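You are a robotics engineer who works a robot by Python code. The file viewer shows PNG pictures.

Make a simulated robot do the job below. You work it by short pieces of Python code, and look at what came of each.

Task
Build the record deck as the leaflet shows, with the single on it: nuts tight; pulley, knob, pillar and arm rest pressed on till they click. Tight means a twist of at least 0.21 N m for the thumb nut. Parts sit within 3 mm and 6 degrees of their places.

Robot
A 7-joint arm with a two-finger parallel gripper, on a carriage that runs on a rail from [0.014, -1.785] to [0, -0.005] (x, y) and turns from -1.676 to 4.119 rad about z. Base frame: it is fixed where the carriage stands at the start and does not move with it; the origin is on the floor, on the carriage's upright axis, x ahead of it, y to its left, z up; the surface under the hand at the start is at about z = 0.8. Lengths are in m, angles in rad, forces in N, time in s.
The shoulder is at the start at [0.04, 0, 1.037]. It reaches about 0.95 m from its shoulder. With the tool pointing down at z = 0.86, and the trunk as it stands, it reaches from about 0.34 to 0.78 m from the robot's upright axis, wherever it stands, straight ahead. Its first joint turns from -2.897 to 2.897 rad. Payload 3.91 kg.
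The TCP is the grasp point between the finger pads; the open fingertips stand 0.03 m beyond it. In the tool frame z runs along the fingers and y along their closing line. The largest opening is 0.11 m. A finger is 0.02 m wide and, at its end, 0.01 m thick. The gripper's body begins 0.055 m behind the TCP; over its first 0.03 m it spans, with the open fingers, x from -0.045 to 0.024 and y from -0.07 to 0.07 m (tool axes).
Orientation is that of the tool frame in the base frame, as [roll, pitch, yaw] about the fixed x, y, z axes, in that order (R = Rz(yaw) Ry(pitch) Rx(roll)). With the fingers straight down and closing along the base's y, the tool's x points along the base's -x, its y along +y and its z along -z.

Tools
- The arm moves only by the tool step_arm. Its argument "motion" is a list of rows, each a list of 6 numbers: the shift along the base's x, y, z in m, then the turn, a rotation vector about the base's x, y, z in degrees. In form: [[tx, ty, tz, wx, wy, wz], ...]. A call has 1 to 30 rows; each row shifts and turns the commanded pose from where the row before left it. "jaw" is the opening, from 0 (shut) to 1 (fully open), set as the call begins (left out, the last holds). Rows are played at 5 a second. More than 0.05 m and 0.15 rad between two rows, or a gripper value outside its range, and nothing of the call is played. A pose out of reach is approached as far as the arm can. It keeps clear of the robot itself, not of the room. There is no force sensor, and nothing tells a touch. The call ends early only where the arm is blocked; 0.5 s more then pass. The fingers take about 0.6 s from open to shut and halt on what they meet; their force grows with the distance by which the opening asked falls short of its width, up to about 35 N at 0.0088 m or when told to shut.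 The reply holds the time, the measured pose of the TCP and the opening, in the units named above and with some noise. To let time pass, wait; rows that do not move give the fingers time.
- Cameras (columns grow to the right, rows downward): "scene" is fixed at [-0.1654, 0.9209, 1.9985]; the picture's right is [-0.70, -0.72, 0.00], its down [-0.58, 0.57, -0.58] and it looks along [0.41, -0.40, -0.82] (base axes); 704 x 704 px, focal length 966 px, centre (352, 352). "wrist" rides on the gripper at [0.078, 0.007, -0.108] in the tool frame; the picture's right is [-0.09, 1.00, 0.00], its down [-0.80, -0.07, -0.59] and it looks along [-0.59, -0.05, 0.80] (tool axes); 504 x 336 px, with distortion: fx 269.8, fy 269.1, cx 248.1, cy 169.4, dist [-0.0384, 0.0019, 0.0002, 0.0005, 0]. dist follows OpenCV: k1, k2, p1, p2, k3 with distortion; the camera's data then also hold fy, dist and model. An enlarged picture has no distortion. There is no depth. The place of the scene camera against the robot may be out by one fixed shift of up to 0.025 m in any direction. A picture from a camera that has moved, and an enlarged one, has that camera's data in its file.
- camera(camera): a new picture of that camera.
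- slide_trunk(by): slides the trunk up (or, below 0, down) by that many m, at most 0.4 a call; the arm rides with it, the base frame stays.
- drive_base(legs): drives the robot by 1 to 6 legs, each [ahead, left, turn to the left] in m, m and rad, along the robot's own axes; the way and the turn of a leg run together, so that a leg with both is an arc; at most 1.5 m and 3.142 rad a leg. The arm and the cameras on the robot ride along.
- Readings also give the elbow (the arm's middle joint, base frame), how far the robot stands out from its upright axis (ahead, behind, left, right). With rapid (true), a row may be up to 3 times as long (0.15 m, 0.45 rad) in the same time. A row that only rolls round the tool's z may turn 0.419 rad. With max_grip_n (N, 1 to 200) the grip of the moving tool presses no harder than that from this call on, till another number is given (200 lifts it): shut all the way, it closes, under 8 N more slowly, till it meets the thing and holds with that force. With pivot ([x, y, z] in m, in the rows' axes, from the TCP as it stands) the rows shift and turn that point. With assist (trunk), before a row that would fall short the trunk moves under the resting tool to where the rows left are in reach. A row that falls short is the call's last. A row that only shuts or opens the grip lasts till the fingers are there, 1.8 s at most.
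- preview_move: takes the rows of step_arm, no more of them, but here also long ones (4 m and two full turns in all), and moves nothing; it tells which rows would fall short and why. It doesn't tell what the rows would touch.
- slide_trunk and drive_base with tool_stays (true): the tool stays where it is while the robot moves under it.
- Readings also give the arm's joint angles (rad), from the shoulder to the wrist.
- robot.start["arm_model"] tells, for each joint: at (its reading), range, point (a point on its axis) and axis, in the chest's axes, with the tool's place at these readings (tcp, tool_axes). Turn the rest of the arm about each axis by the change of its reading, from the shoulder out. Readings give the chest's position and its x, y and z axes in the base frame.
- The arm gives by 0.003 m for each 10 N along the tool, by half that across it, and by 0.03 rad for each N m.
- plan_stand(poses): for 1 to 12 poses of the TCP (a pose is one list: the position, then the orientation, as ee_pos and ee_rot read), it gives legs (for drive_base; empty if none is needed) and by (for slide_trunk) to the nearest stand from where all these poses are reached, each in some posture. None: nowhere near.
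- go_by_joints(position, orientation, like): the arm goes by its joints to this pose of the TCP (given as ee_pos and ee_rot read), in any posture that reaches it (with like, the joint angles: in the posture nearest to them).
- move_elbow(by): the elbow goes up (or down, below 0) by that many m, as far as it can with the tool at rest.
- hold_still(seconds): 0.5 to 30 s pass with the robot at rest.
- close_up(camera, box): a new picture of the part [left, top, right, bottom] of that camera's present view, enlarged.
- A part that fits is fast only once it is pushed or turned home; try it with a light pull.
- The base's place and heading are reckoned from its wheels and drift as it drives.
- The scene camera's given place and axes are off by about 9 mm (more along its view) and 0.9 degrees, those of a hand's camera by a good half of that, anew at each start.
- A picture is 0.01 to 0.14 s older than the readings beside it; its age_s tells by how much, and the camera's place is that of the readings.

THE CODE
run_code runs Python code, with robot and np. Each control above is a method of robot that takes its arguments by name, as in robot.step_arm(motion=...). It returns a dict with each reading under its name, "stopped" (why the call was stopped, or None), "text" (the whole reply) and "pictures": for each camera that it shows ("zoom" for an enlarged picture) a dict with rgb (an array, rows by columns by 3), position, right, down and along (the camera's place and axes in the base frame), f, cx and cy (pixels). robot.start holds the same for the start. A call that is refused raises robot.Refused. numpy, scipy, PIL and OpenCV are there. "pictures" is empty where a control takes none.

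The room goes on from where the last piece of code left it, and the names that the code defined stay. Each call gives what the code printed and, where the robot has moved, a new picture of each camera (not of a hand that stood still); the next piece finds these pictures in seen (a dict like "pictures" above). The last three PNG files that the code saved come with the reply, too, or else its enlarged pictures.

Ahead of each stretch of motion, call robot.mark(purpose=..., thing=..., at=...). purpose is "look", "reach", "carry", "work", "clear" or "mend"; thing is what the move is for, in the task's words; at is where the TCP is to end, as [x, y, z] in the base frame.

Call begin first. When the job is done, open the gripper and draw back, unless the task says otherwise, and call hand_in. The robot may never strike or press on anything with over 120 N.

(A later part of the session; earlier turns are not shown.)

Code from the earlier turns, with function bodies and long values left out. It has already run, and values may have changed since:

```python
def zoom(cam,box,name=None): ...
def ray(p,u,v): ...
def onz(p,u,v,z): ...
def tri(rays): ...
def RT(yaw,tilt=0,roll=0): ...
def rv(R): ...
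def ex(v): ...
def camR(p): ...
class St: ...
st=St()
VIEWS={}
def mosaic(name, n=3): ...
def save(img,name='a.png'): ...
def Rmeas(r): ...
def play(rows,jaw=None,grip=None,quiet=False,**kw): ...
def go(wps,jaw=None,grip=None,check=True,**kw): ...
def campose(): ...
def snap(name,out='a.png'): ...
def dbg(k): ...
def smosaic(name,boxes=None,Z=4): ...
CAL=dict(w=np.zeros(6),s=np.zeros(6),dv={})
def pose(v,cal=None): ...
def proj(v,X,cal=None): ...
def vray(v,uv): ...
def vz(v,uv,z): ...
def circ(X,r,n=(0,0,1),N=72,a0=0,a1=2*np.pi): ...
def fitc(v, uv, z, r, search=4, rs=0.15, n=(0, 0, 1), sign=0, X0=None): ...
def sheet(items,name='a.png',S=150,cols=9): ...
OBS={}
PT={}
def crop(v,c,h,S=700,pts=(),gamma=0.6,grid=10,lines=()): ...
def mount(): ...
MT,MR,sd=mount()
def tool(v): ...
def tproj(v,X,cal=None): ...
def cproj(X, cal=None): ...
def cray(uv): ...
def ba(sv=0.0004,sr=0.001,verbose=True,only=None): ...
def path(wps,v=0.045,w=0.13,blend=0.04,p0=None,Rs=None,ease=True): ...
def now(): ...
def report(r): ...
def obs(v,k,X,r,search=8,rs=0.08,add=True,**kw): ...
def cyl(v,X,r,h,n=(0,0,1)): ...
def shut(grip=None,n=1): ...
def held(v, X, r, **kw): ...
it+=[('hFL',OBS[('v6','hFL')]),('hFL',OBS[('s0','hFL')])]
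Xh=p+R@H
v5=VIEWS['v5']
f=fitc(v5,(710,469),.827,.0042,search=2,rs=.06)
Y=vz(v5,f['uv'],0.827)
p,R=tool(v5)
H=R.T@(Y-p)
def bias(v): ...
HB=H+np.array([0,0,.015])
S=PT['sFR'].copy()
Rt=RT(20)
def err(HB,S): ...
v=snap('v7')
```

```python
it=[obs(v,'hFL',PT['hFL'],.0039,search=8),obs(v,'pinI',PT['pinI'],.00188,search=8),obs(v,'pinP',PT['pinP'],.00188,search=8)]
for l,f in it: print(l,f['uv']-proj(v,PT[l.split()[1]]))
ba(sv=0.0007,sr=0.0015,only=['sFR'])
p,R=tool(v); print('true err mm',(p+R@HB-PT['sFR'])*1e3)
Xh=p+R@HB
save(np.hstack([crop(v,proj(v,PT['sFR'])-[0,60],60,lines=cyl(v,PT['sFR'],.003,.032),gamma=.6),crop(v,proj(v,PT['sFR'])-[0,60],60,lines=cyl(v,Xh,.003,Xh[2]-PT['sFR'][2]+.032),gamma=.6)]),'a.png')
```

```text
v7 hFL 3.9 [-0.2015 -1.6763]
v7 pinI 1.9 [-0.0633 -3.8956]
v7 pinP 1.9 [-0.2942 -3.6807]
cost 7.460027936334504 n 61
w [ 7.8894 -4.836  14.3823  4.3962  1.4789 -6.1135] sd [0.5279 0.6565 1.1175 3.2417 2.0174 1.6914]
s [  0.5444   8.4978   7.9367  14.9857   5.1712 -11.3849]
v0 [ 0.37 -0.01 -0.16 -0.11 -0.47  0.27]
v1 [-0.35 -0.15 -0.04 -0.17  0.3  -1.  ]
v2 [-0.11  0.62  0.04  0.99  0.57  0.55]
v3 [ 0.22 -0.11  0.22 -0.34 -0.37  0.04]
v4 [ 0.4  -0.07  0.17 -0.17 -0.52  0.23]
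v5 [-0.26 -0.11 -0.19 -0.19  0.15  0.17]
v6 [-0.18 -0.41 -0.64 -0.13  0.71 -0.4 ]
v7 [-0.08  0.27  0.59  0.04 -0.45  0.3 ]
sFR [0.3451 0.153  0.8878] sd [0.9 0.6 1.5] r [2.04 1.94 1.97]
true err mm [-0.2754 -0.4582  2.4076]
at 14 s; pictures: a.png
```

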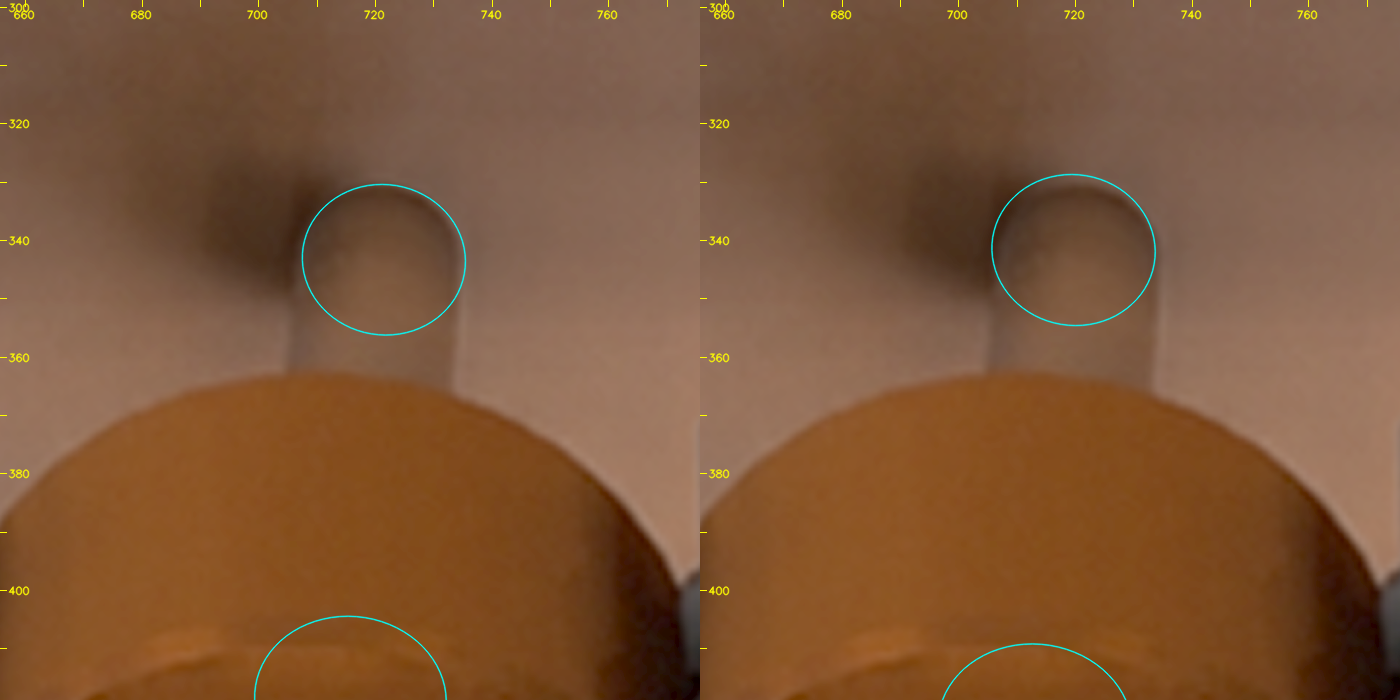

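```python
r=go([(st.p+[0.0002,0.0003,-0.008],Rt)],v=0.004)
def hole_px(r=.0042,X=None):
    v=mosaic('tmp'); p,R=tool(v); f=fitc(v,None,None,r,X0=p+R@(H if X is None else X),search=10,rs=.03); return f
f=hole_px(); print(f['uv'])
lag=(st.mp[2]+r['ee_pos'][2])/2-st.p[2]
if lag<0.0015 and abs(f['uv'][1]-470)<4:
    r=go([(st.p+[0,0,-0.026],Rt)],v=0.008)
v=snap('v8')
```

```text
t 15.3 cmd [0.3441 0.153  0.9151] cam-cmd [-0.2  1.1 -1.2] ee-cmd [-1.7  0.4 -0.3] rot [ 2.8  1.6 -1.7] gap 0.0229 q [-0.646, 0.202, -0.192, 2.367, 0.077, 0.578, 0.045] chest 1.0369
[708.852  470.3417]
t 16.7 cmd [0.3441 0.153  0.8891] cam-cmd [-0.7  0.2  0.3] ee-cmd [-0.5 -1.2  1.2] rot [ 2.6  3.1 -0.3] gap 0.0229 q [-0.675, 0.272, -0.23, 2.382, 0.136, 0.497, -0.014] chest 1.0371
at 17 s; pictures: scene, wrist, a.png
```

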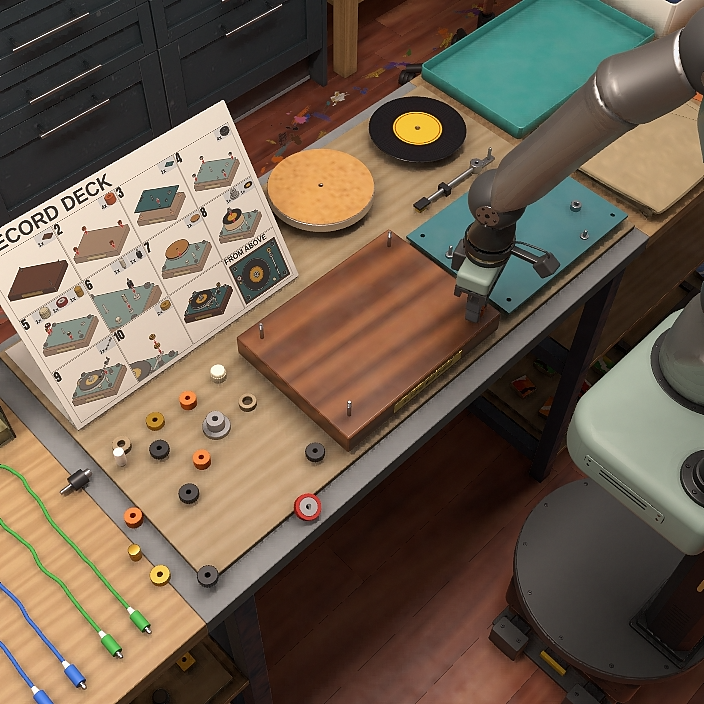

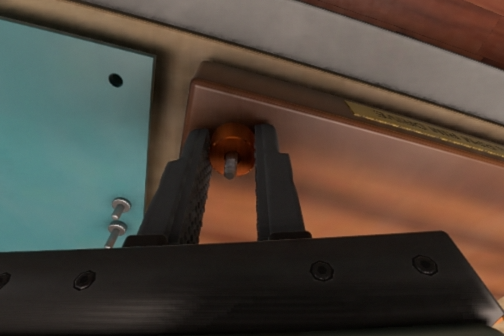

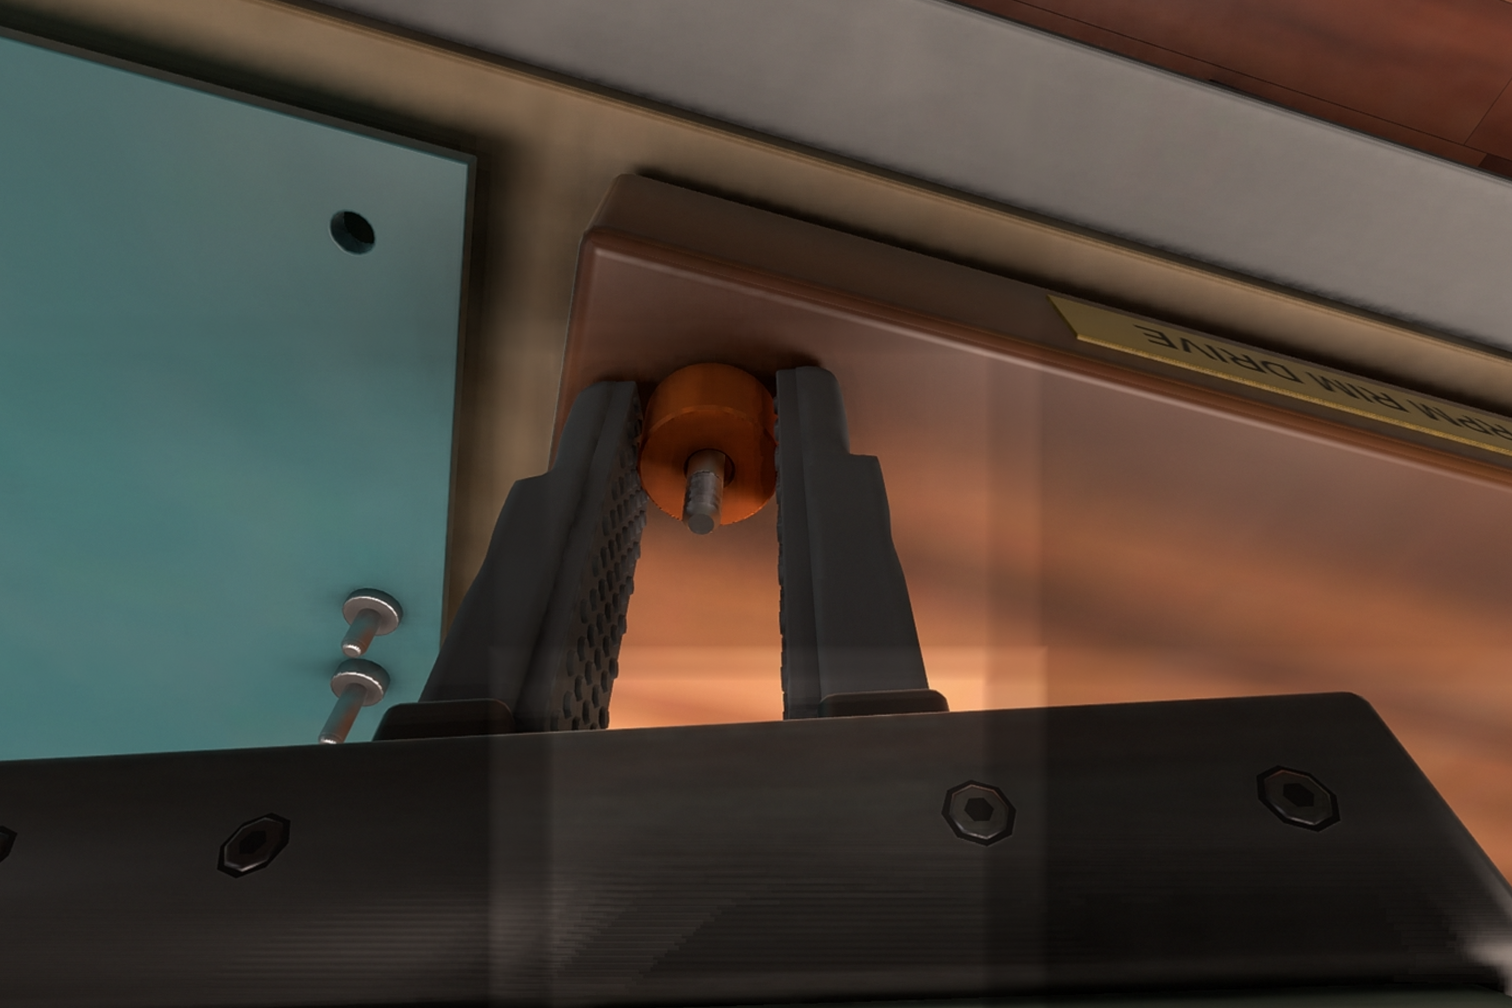

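```python
it=[obs(v,'sFR',PT['sFR'],.002,search=10,rs=.1),obs(v,'hFL',PT['hFL'],.0039,search=8),obs(v,'pinP',PT['pinP'],.00188,search=8)]
sheet(it,'b.png')
ba(sv=0.0006,sr=0.0012,only=['sFR','o2','o1','o4','sBR','sBL','sFL'],verbose=False)
def jawof(w): return min(1,w/0.11)
def tcp_for(X,zs,yaw,tilt,clear=0.0025,back=0.008):
    R=RT(yaw,tilt); t=np.radians(tilt); d=np.array([np.cos(np.radians(yaw)),np.sin(np.radians(yaw)),0])
    T=np.array([X[0],X[1],zs+clear+0.0095*abs(np.sin(t))])+back*np.sin(t)*d
    return T-0.03*R[:,2],R
def release(w,n=2):
    return play([[0,0,0,0,0,0]],jaw=jawof(w),quiet=True)
ZM=PT['o2'][2]+0.0005-0.015; print('mat',ZM)
robot.mark(purpose='clear',thing='orange spacer',at=list(st.p+[0,0,.06]))
release(0.04)
P,Rg=tcp_for(PT['o2'],ZM,55,8)
robot.mark(purpose='reach',thing='orange spacer',at=list(P))
up=np.array([0,0,1.])
r=go([(st.p+0.06*up,st.R,0.03),((0.40,0.48,0.965),RT(45,6)),(P+0.09*up,Rg),(P+0.035*up,Rg,0.025)])
v=snap('v9')
```

```text
cost 9.729653285587931 n 67
w [ 7.9171 -4.6916 14.384   5.3946  1.2797 -5.7084] sd [0.507  0.6122 1.1076 2.8017 1.8052 1.4359]
s [ -0.3615   8.3552   8.4326  14.7645   5.9062 -11.2482]
o1 [0.5389 0.5515 0.8261] sd [1.1 0.9 1.4] r [11.95 11.99 11.93]
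o2 [0.449  0.5986 0.826 ] sd [1.  0.9 1.3] r [11.96 11.99 11.96]
o4 [0.4478 0.7175 0.8147] sd [1.  1.1 1.4] r [11.98 11.89]
sBR [0.5294 0.153  0.8877] sd [1.1 0.7 1.4] r [2.03 1.84]
sFL [0.3452 0.4165 0.8876] sd [0.8 0.6 1.4] r [2.04 1.95]
sFR [0.345  0.153  0.8876] sd [0.8 0.5 1.3] r [2.05 1.94 1.97 1.96]
mat 0.8115313229777558
t 21.0 cmd [0.4473 0.5961 0.8801] cam-cmd [-0.8 -0.1  0.9] ee-cmd [-1.1 -0.4 -0.5] rot [-0.4 -1.1  1.3] gap 0.0399 q [-0.97, 1.047, 0.007, 0.939, -0.01, 1.016, 0.017] chest 1.0368
at 21 s; pictures: scene, wrist, b.png, a.png
```

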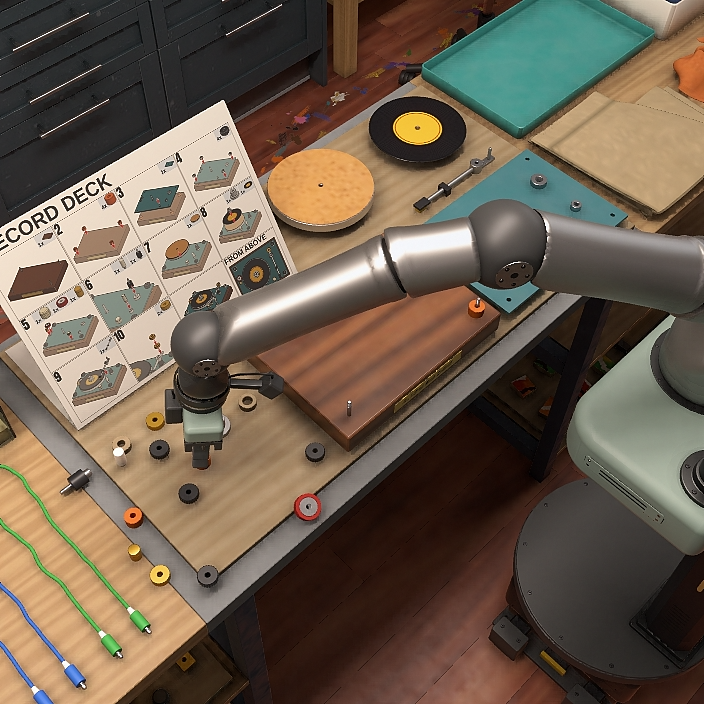

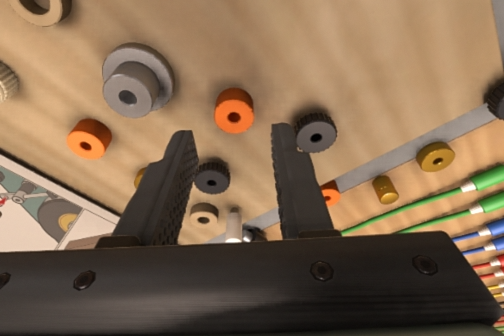

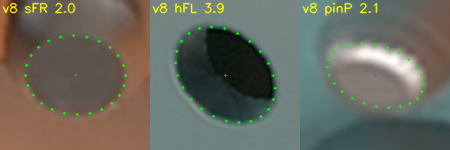

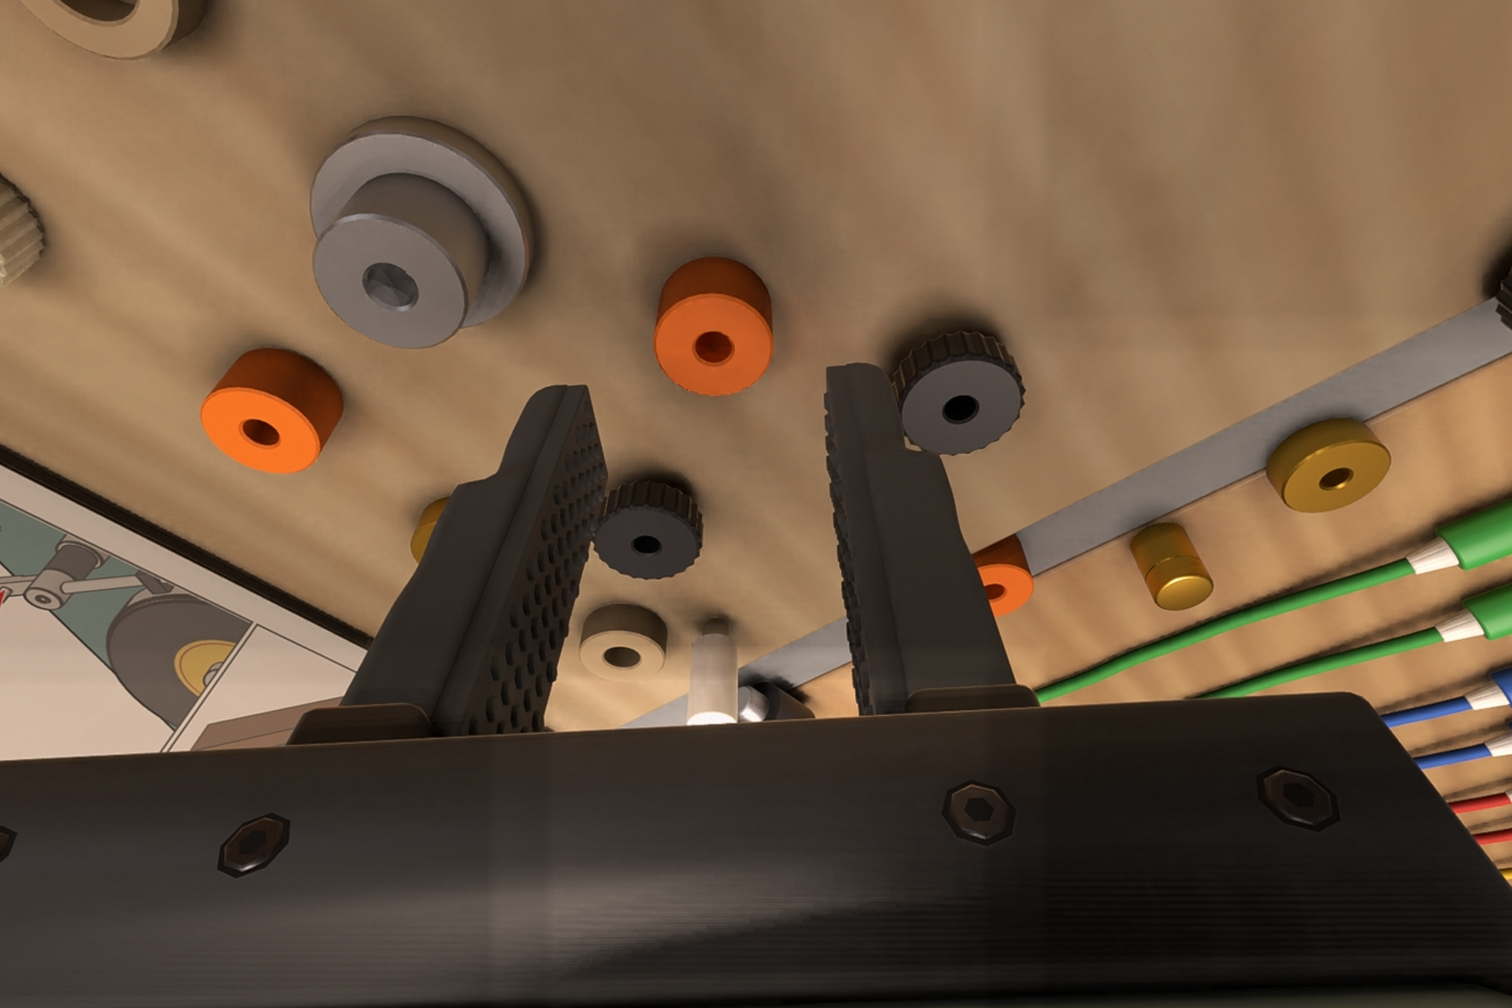

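```python
RAD=dict(o1=.01197,o2=.01197,o3=.01197,o4=.01197,n1=.0034,n2=.0034,n3=.0034,n4=.0034,cw1=.0036,cw2=.0038,clamp=.004,knob=.0099,rest=.0068,pulley=.0076,ringP=.0127,ringR=.0054,sFR=.002,sFL=.002,sBR=.002,sBL=.002,hFL=.0038,hBL=.0038,hBR=.0038,hFR=.0038,pinI=.0019,pinP=.0019,spindle=.0024,hub=.0034,single=.0438)
def observe(v,keys,search=7,show='b.png'):
    it=[]
    for k in keys:
        uv=proj(v,PT[k]); l,f=obs(v,k,PT[k],RAD[k],search=search,rs=.04 if RAD[k]>.006 else .1); it.append((l+' %.0f,%.0f'%tuple(f['uv']-uv),f))
    if show: sheet(it,show)
    return it
def BA(only=(),**k): ba(sv=0.0006,sr=0.0012,only=only,verbose=False,**k)
observe(v,['o1','o2','n2','n3','clamp','cw2','pulley','ringR'])
BA(['o2','o1','n2','n3','pulley','cw2','ringR','clamp']); print(bias(v))
P,Rg=tcp_for(PT['o2'],ZM,55,8)
r=go([(P,Rg)],v=0.015)
r=shut(25)
v=snap('v10')
```

```text
cost 11.804103202278043 n 83
w [ 7.9084 -4.8742 14.2905  3.7508  1.4529 -5.8129] sd [0.4925 0.5829 1.0771 2.4319 1.6196 1.3924]
s [  1.6773   8.4804   6.5549  14.887    4.2017 -10.697 ]
clamp [0.4795 0.549  0.8358] sd [0.9 0.7 1.2] r [4.05 3.96 4.18]
cw2 [0.3594 0.7419 0.8089] sd [0.8 0.9 1.2] r [3.9  4.03 3.37]
n2 [0.5014 0.6321 0.8254] sd [0.9 0.9 1.2] r [3.1  3.21 3.41 3.27]
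n3 [0.4193 0.6451 0.8252] sd [0.8 0.8 1.2] r [3.34 3.44 3.24 3.34]
o1 [0.5395 0.552  0.8261] sd [1.  0.8 1.2] r [11.97 12.01 11.95 11.94]
o2 [0.4494 0.5991 0.8261] sd [0.8 0.8 1.2] r [11.98 12.   11.98 11.96]
pulley [0.4051 0.7473 0.8202] sd [0.8 1.  1.2] r [7.78 7.59 7.69]
ringR [0.5453 0.6651 0.8217] sd [1.  1.  1.3] r [5.31 5.49 5.31]
[-0.0003 -0.0003  0.    ]
t 22.3 cmd [0.4477 0.5966 0.8451] cam-cmd [ 1.  -0.1 -0.7] ee-cmd [-0.8  0.  -0.9] rot [-1. -2.  2.] gap 0.0399 q [-0.969, 1.098, 0.009, 0.941, -0.014, 0.963, 0.019] chest 1.0368
t 23.3 cmd [0.4477 0.5966 0.8451] cam-cmd [ 1.  -0.1 -0.7] ee-cmd [-0.8 -0.1 -0.8] rot [-0.9 -2.   2. ] gap 0.0227 q [-0.969, 1.098, 0.009, 0.941, -0.014, 0.963, 0.019] chest 1.0368
at 23 s; pictures: scene, wrist, b.png, a.png
```

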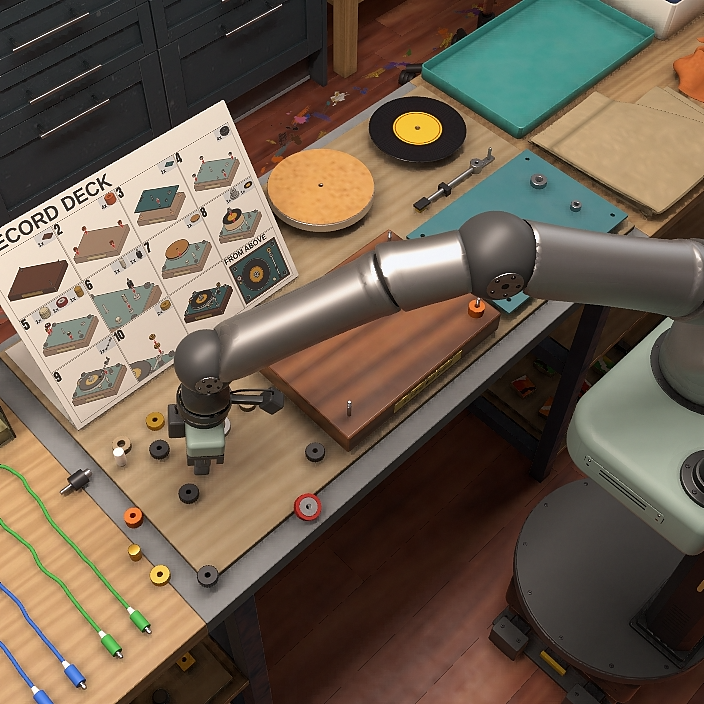

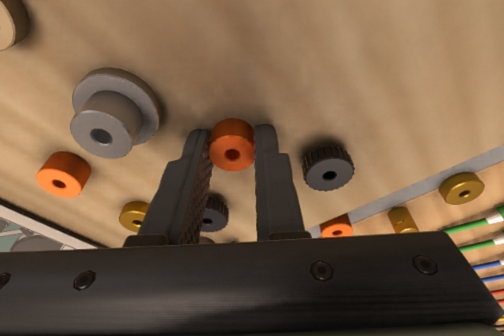

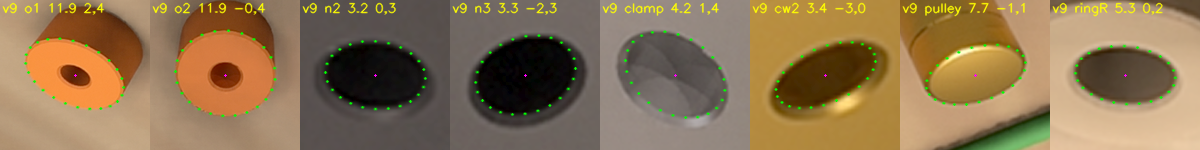

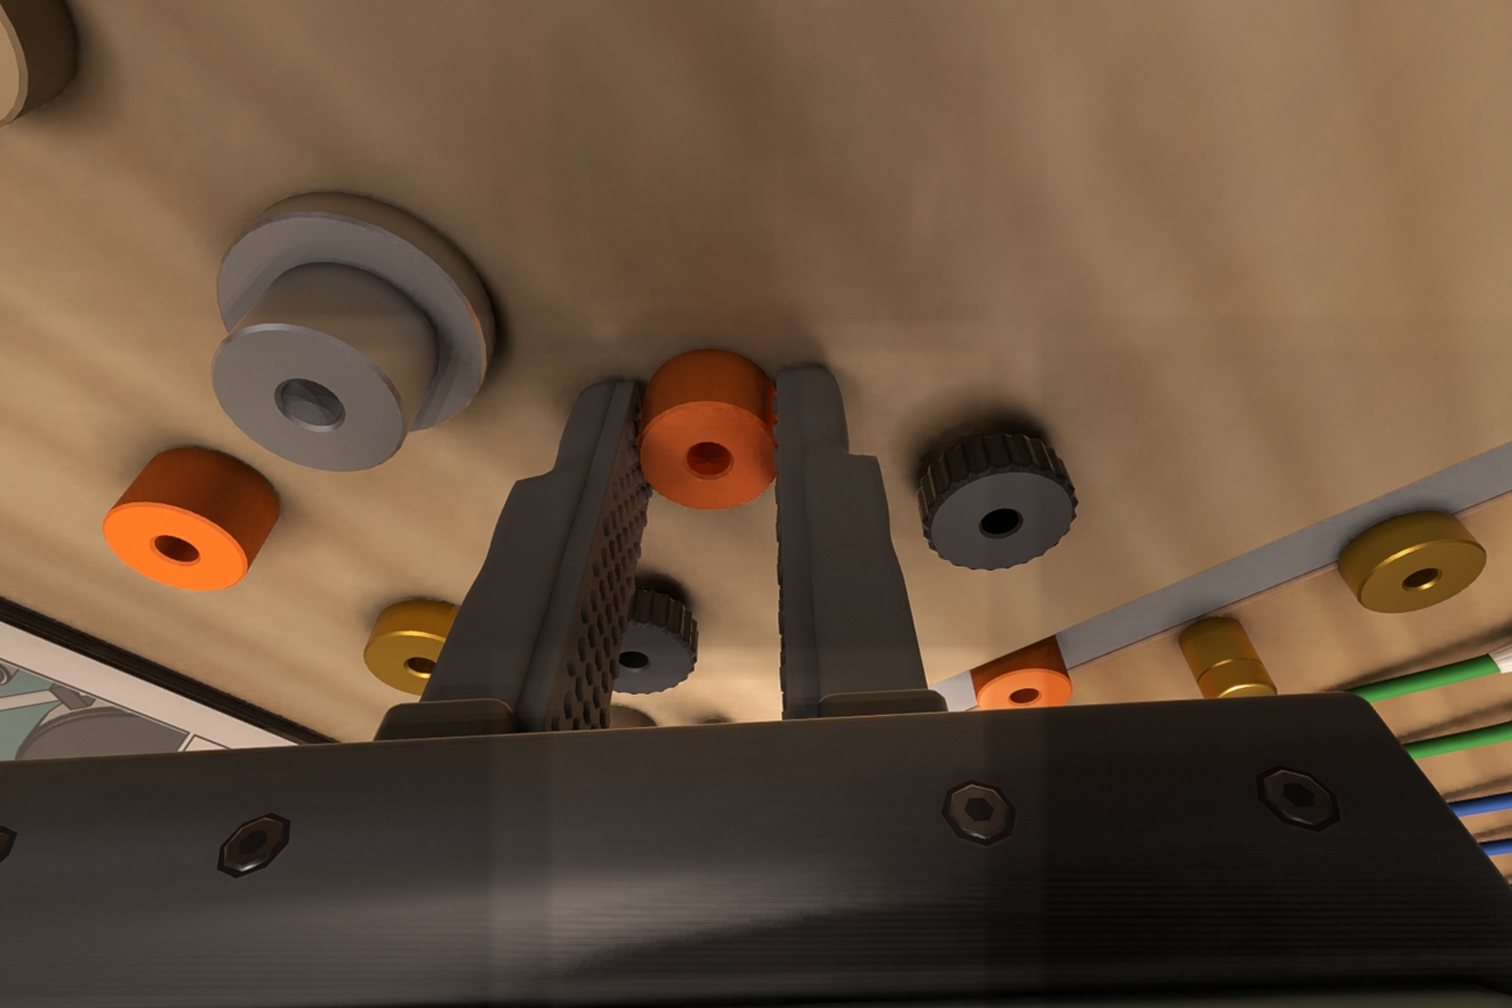

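```python
def inhand(v,X,ztop,rh,h,search=10,rs=.05,**kw):
    f=fitc(v,None,None,rh,X0=[X[0],X[1],ztop],search=search,rs=rs,**kw); Y=vz(v,f['uv'],ztop); p,R=tool(v)
    st.H=R.T@(Y-p); st.n=R.T@up; st.HB=st.H-h*st.n; st.huv=f['uv']
    print('held',f['uv'],'r',round(f['r']*1e3,2),'moved mm',np.round((Y-X)*1e3,1),'H',st.H,'n',st.n); return ('held',f)
it=observe(v,['o1','n3','clamp','n2'],show=None); BA(['o2'])
it.append(inhand(v,PT['o2'],PT['o2'][2]+.0005,.0042,.015)); sheet(it,'b.png')
def over(S,h,R): return np.asarray(S)+h*up-R@st.HB
S=PT['sBR']; Rt=RT(20,8)
robot.mark(purpose='carry',thing='orange spacer',at=list(over(S,-.032,Rt)))
r=go([(st.p+0.06*up,st.R,0.03),((0.47,0.50,0.96),RT(48,8)),(over(S,.045,Rt)+[0,.02,0],Rt),(over(S,.032,Rt),Rt,0.02)])
v=snap('v11')
```

```text
cost 14.247463609359457 n 91
w [ 7.9453 -4.911  14.4998  3.21    1.0745 -5.7362] sd [0.4864 0.5711 1.0541 2.2713 1.5451 1.3756]
s [  2.1438   8.6299   5.6139  14.9764   3.6496 -10.2702]
o2 [0.45   0.5993 0.8256] sd [0.8 0.7 1.2] r [12.   12.02 11.99 11.97]
held [708.0741 461.0981] r 4.23 moved mm [0.1 0.  0.5] H [-0.0009 -0.0003  0.0191] n [-0.1398 -0.0016 -0.9902]
t 26.6 cmd [0.5265 0.152  0.9536] cam-cmd [1.1 0.9 0.8] ee-cmd [1.  0.8 1.7] rot [-1.8  3.7 -1.4] gap 0.0227 q [-0.438, 0.421, -0.171, 1.881, 0.119, 0.712, -0.145] chest 1.0372
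at 27 s; pictures: scene, wrist, b.png, a.png
```

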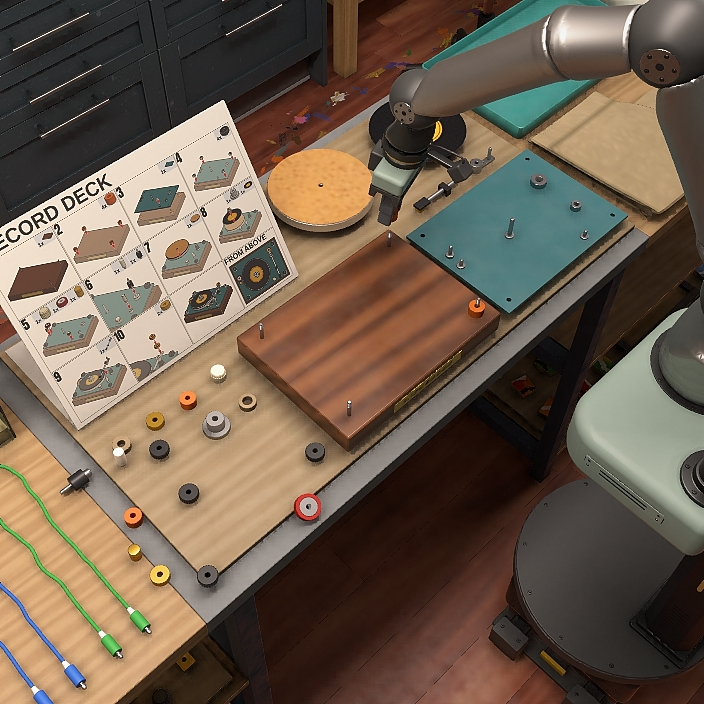

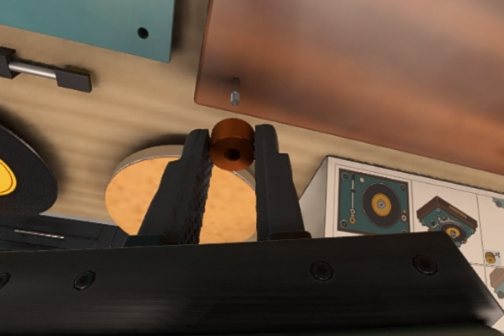

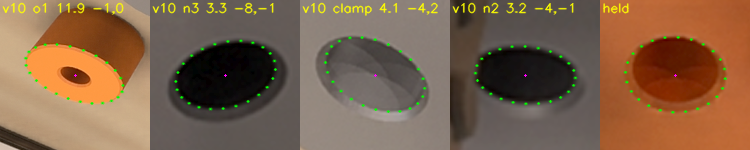

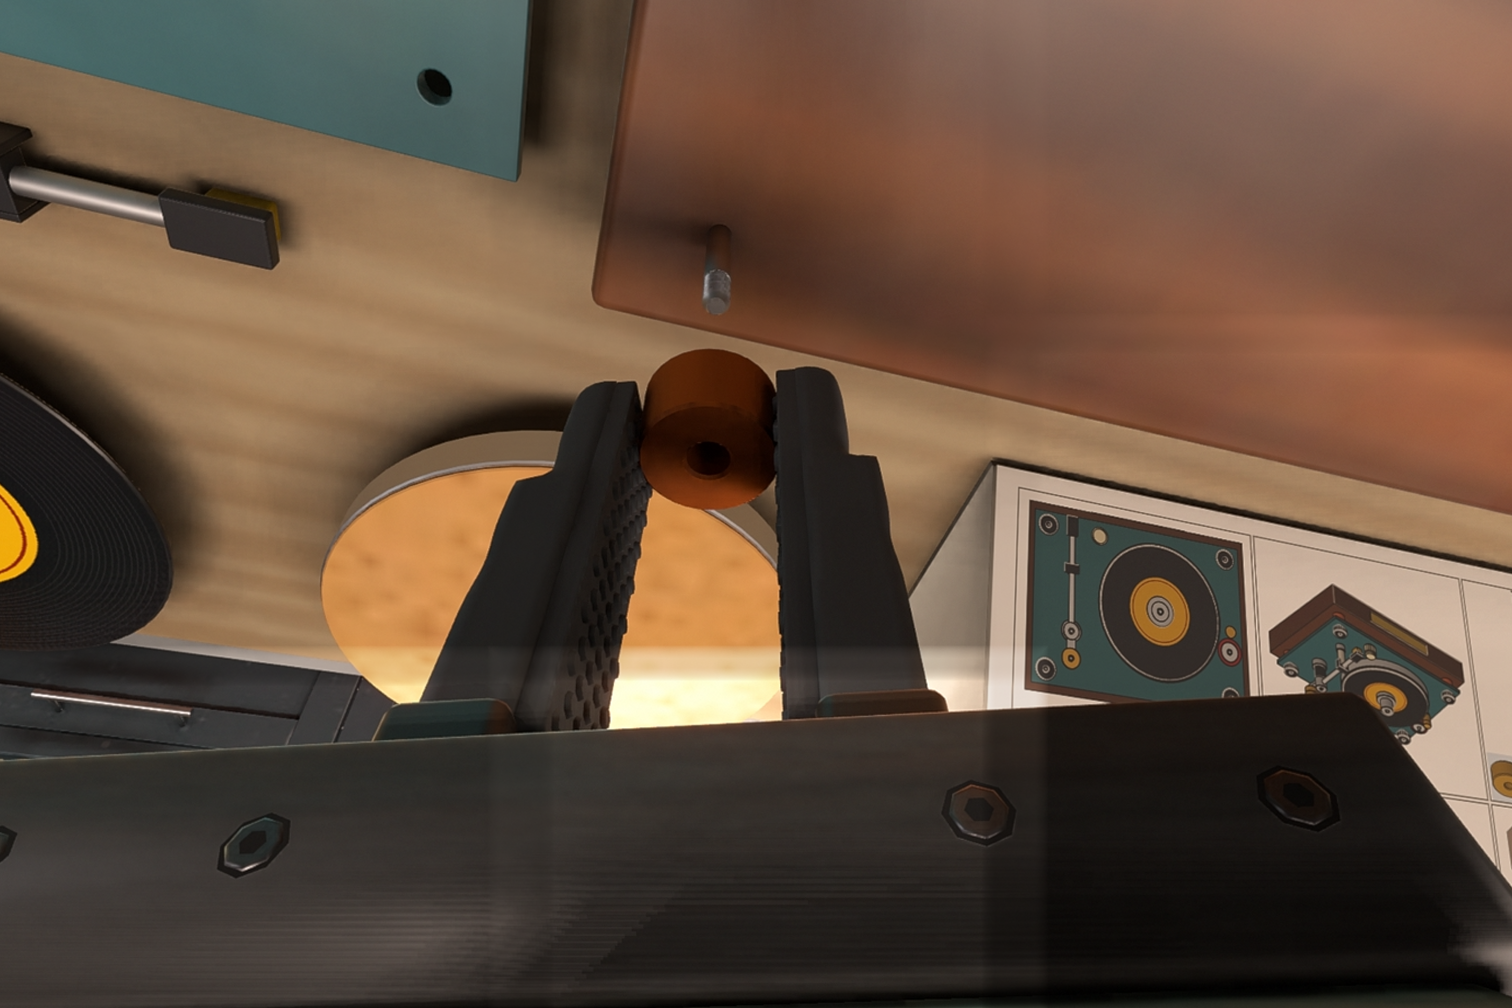

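```python
observe(v,['sBR','hBL'],search=8); BA(['sBR','hBL'])
def true_err(v):
    p,R=tool(v); e=(p+R@st.HB)-(v['cmd_p']+v['cmd_R']@st.HB); print('true-cmd mm',np.round(e*1e3,2)); return e
e=true_err(v); S=PT['sBR']
r=go([(over(S,.006,Rt)-0.7*e,Rt,.012),(over(S,-.005,Rt)-0.7*e,Rt,0.004)],blend=.004)
def check_held():
    v=mosaic('tmp'); p,R=tool(v); f=fitc(v,None,None,.0042,X0=p+R@st.H,n=R@st.n,search=10,rs=.03); lag=(st.mp[2]+st.last['ee_pos'][2])/2-st.p[2]
    print('slip px',f['uv']-st.huv,'lag mm',lag*1e3); return np.linalg.norm(f['uv']-st.huv),lag
d,lag=check_held()
if lag<0.0025 and d<4:
    r=go([(over(S,-.0318,Rt)-0.5*e,Rt)],v=0.008)
v=snap('v12')
```

```text
cost 14.56612061104207 n 95
w [ 7.9583 -4.8646 14.5184  3.3752  1.1717 -5.8006] sd [0.4854 0.5639 1.0466 2.1781 1.5257 1.3063]
s [  2.0693   8.8537   5.8705  15.1009   3.6644 -10.3595]
hBL [0.5221 0.082  0.8331] sd [1.  0.6 1.4] r [3.77 3.68 3.91]
sBR [0.53   0.1531 0.8877] sd [1.  0.6 1.3] r [2.03 1.85 2.1 ]
true-cmd mm [0.98 0.51 0.94]
t 28.4 cmd [0.5259 0.1518 0.9158] cam-cmd [ 1.6 -0.2 -0.5] ee-cmd [ 0.6 -1.7 -0.5] rot [-0.7  3.4 -1.5] gap 0.0227 q [-0.422, 0.483, -0.154, 1.915, 0.136, 0.618, -0.162] chest 1.0372
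slip px [ 0.0011 -0.3096] lag mm -0.5384720787993125
t 29.7 cmd [0.5261 0.1519 0.8892] cam-cmd [-0.6 -0.9  1.1] ee-cmd [-0.2 -0.1  1.1] rot [-1.9  2.7 -1.2] gap 0.0227 q [-0.414, 0.525, -0.141, 1.93, 0.147, 0.557, -0.169] chest 1.0373
at 30 s; pictures: scene, wrist, b.png, a.png
```

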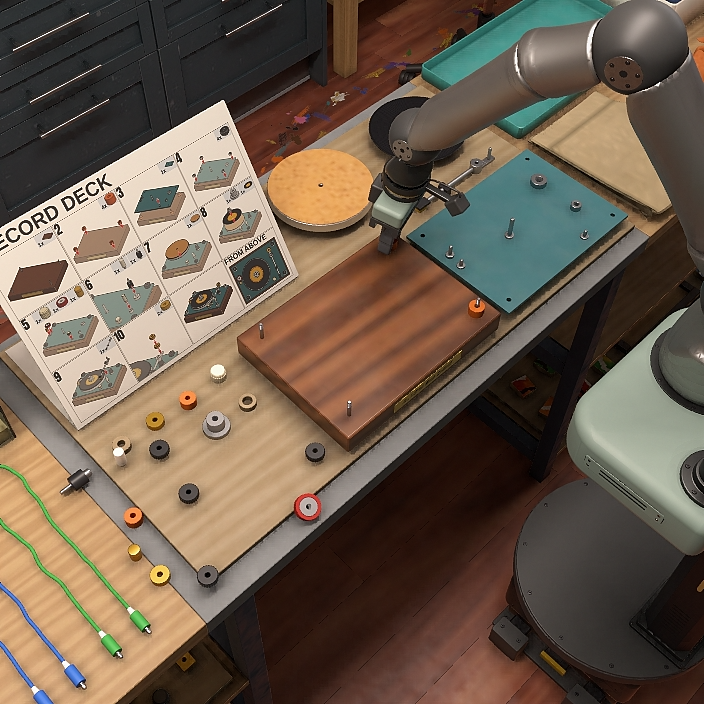

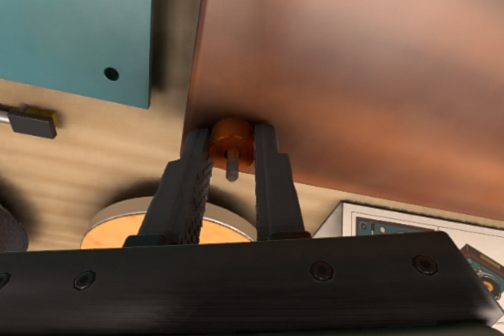

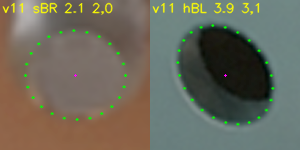

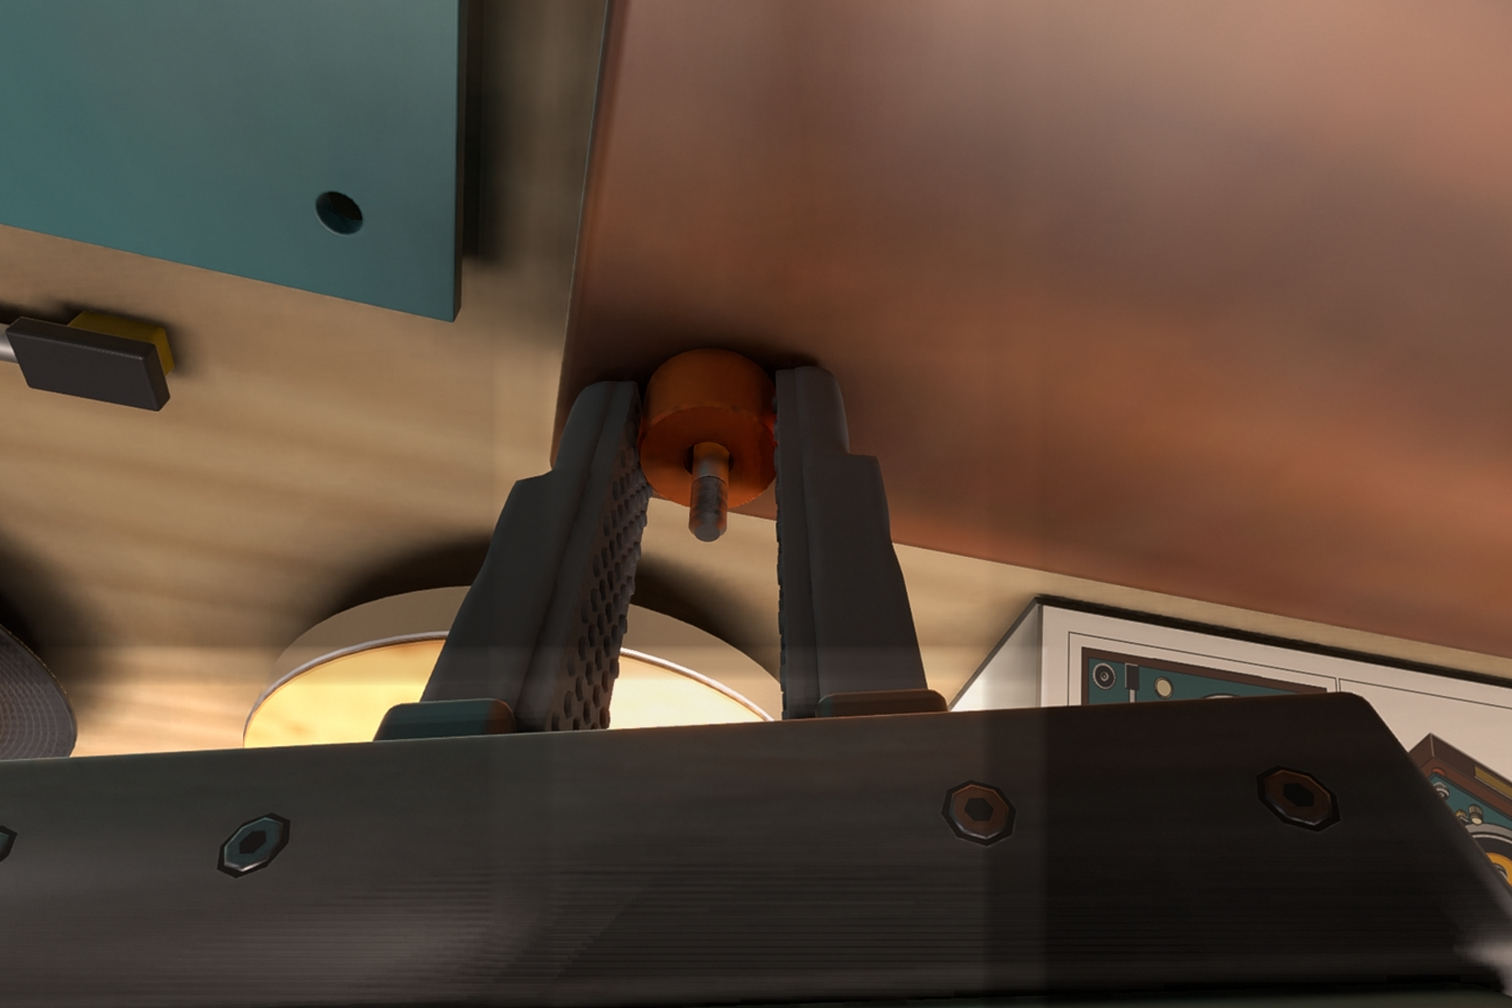

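```python
observe(v,['sBR','hBL'],search=8,show='b.png')
ZM=0.8112
robot.mark(purpose='clear',thing='orange spacer',at=list(st.p+[0,0,.06]))
release(0.04)
P,Rg=tcp_for(PT['o1'],ZM,48,12)
robot.mark(purpose='reach',thing='orange spacer',at=list(P))
r=go([(st.p+0.06*up,st.R,0.03),((0.52,0.46,0.96),RT(42,11)),(P+0.085*up,Rg),(P+0.035*up,Rg,0.025)])
v=snap('v13')
```

```text
t 33.6 cmd [0.5369 0.5489 0.88  ] cam-cmd [-0.2  0.4 -0.1] ee-cmd [-0.4 -1.2  0.4] rot [ 0.5 -0.5  2.6] gap 0.0397 q [-0.84, 1.068, -0.01, 0.906, 0.01, 0.958, -0.009] chest 1.0373
at 34 s; pictures: scene, wrist, b.png, a.png
```

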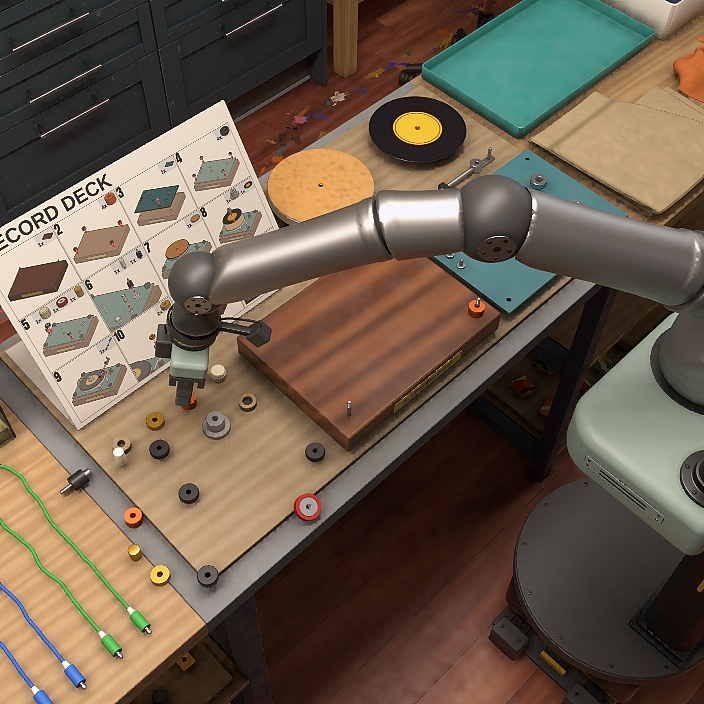

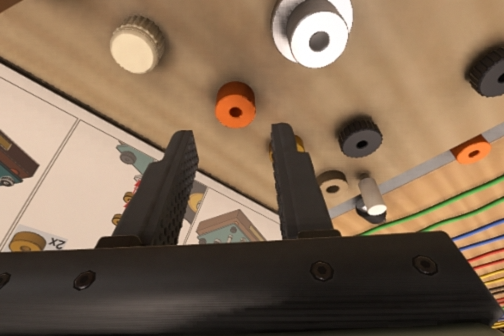

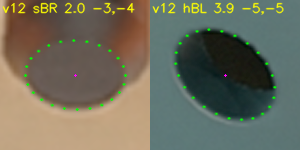

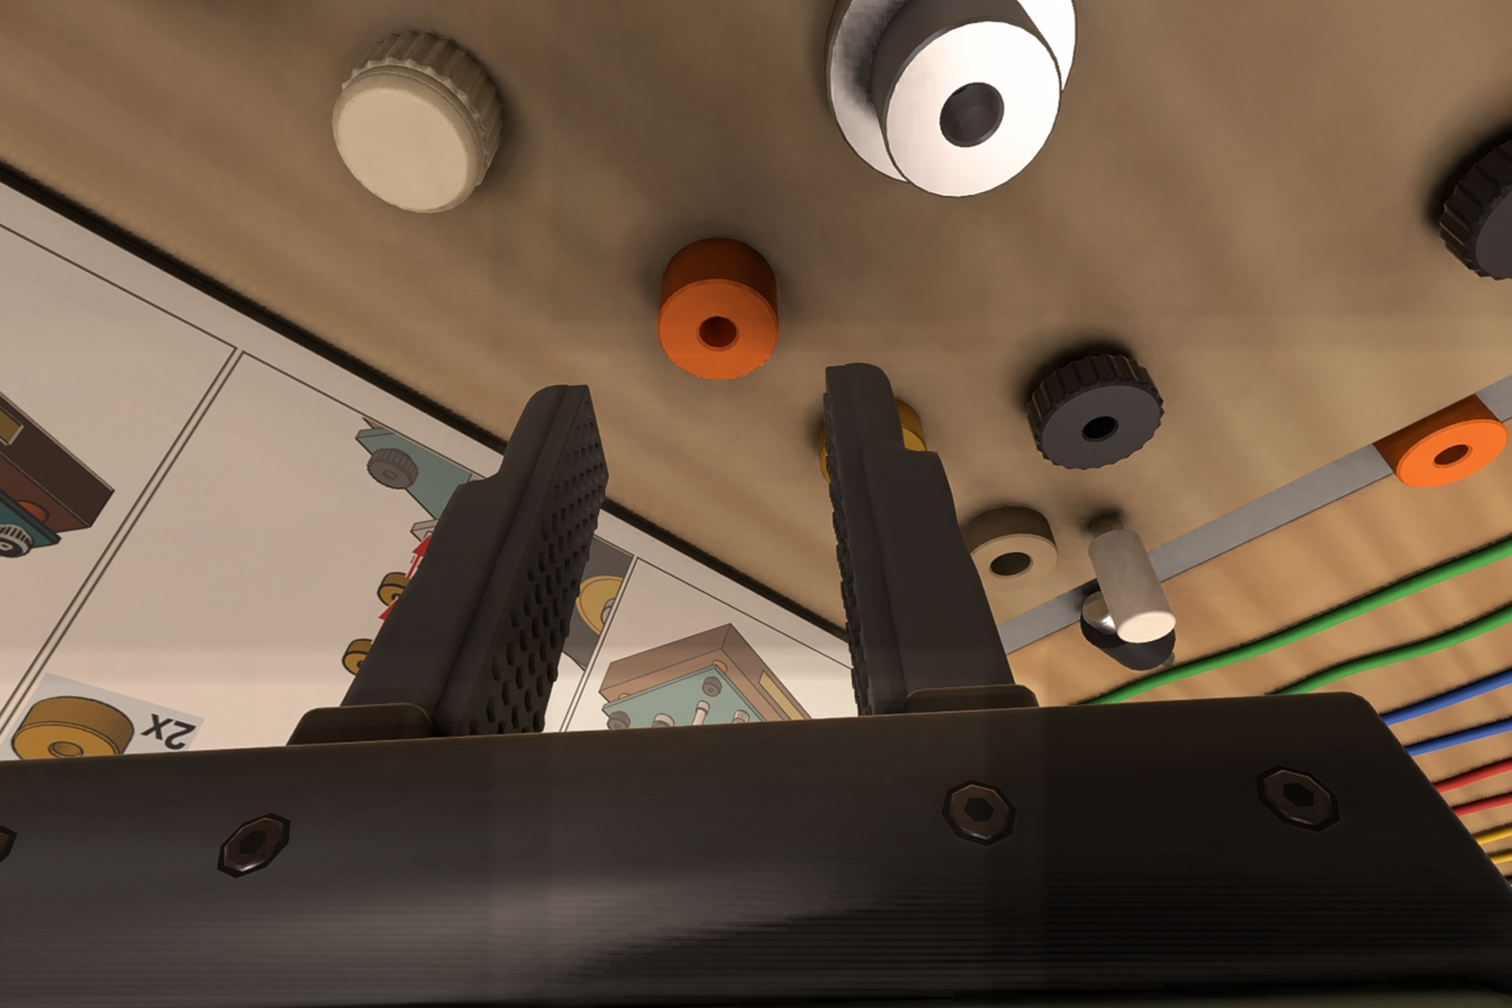

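```python
it=observe(v,['o1','n2','clamp','ringR','rest','o4'],show=None)
BA(['o1','n2','rest','ringR','clamp','o4'])
P,Rg=tcp_for(PT['o1'],ZM,48,12)
r=go([(P,Rg)],v=0.015)
r=shut(25)
v=snap('v14',None)
it+=observe(v,['n2','clamp'],show=None); BA(['o1'])
it.append(inhand(v,PT['o1'],PT['o1'][2]+.0005,.0042,.015)); sheet(it,'b.png')
assert 0.021<r['finger_gap']<0.025
S=PT['sFL']; Rt=RT(48,12)
robot.mark(purpose='carry',thing='orange spacer',at=list(over(S,-.032,Rt)))
r=go([(st.p+0.07*up,st.R,0.03),((0.45,0.49,0.96),Rt),(over(S,.042,Rt),Rt),(over(S,.03,Rt),Rt,0.02)])
v=snap('v15')
```

```text
cost 20.376738017041017 n 111
w [ 7.9623 -4.7876 14.43    3.8423  1.3801 -5.7504] sd [0.48   0.548  1.0329 1.9665 1.4342 1.2263]
s [  1.1771   8.1111   5.5446  14.505    4.3526 -10.8158]
clamp [0.4798 0.5493 0.8355] sd [0.8 0.7 1.1] r [4.05 3.96 4.18 4.12 4.64]
n2 [0.5017 0.6325 0.8249] sd [0.8 0.8 1.1] r [3.1  3.21 3.41 3.27 3.19 3.31]
o1 [0.5399 0.5524 0.8256] sd [0.9 0.7 1.1] r [11.98 12.02 11.97 11.95 12.01 11.97]
o4 [0.4485 0.7186 0.8141] sd [0.8 0.9 1.1] r [12.01 11.93 12.07]
rest [0.5226 0.6815 0.8461] sd [0.8 0.9 1. ] r [6.72 6.83 7.  ]
ringR [0.5457 0.6656 0.8213] sd [0.9 0.9 1.1] r [5.31 5.5  5.32 5.36]
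t 34.9 cmd [0.5368 0.549  0.845 ] cam-cmd [-0.3 -2.1  0.8] ee-cmd [-0.1 -2.   2.1] rot [-0.2 -1.2 -0.3] gap 0.0397 q [-0.838, 1.108, -0.009, 0.923, 0.009, 0.901, -0.009] chest 1.0373
t 36.3 cmd [0.5368 0.549  0.845 ] cam-cmd [-0.5 -1.9  0.7] ee-cmd [-0.3 -1.9  2. ] rot [ 0.  -0.9 -0.1] gap 0.0228 q [-0.838, 1.108, -0.009, 0.923, 0.009, 0.899, -0.009] chest 1.0373
cost 21.573934845327123 n 115
w [ 7.9341 -4.761  14.4294  4.0622  1.6793 -5.8498] sd [0.4781 0.5446 1.0241 1.8887 1.3931 1.206 ]
s [  0.7961   7.8985   5.5726  14.305    4.6366 -11.1725]
o1 [0.5397 0.5525 0.8256] sd [0.8 0.7 1.1] r [11.98 12.02 11.96 11.94 12.   11.96]
held [709.1126 462.4752] r 4.22 moved mm [ 1.8 -1.   0.5] H [-0.0023 -0.0003  0.0207] n [-0.2088 -0.0007 -0.978 ]
t 39.0 cmd [0.3409 0.4123 0.952 ] cam-cmd [-1.3 -0.2  0. ] ee-cmd [-1.4 -0.5  1.2] rot [ 1.9 -0.5  0.5] gap 0.0228 q [-0.993, 0.389, -0.049, 1.941, -0.009, 0.602, 0.119] chest 1.0373
at 39 s; pictures: scene, wrist, b.png, a.png
```

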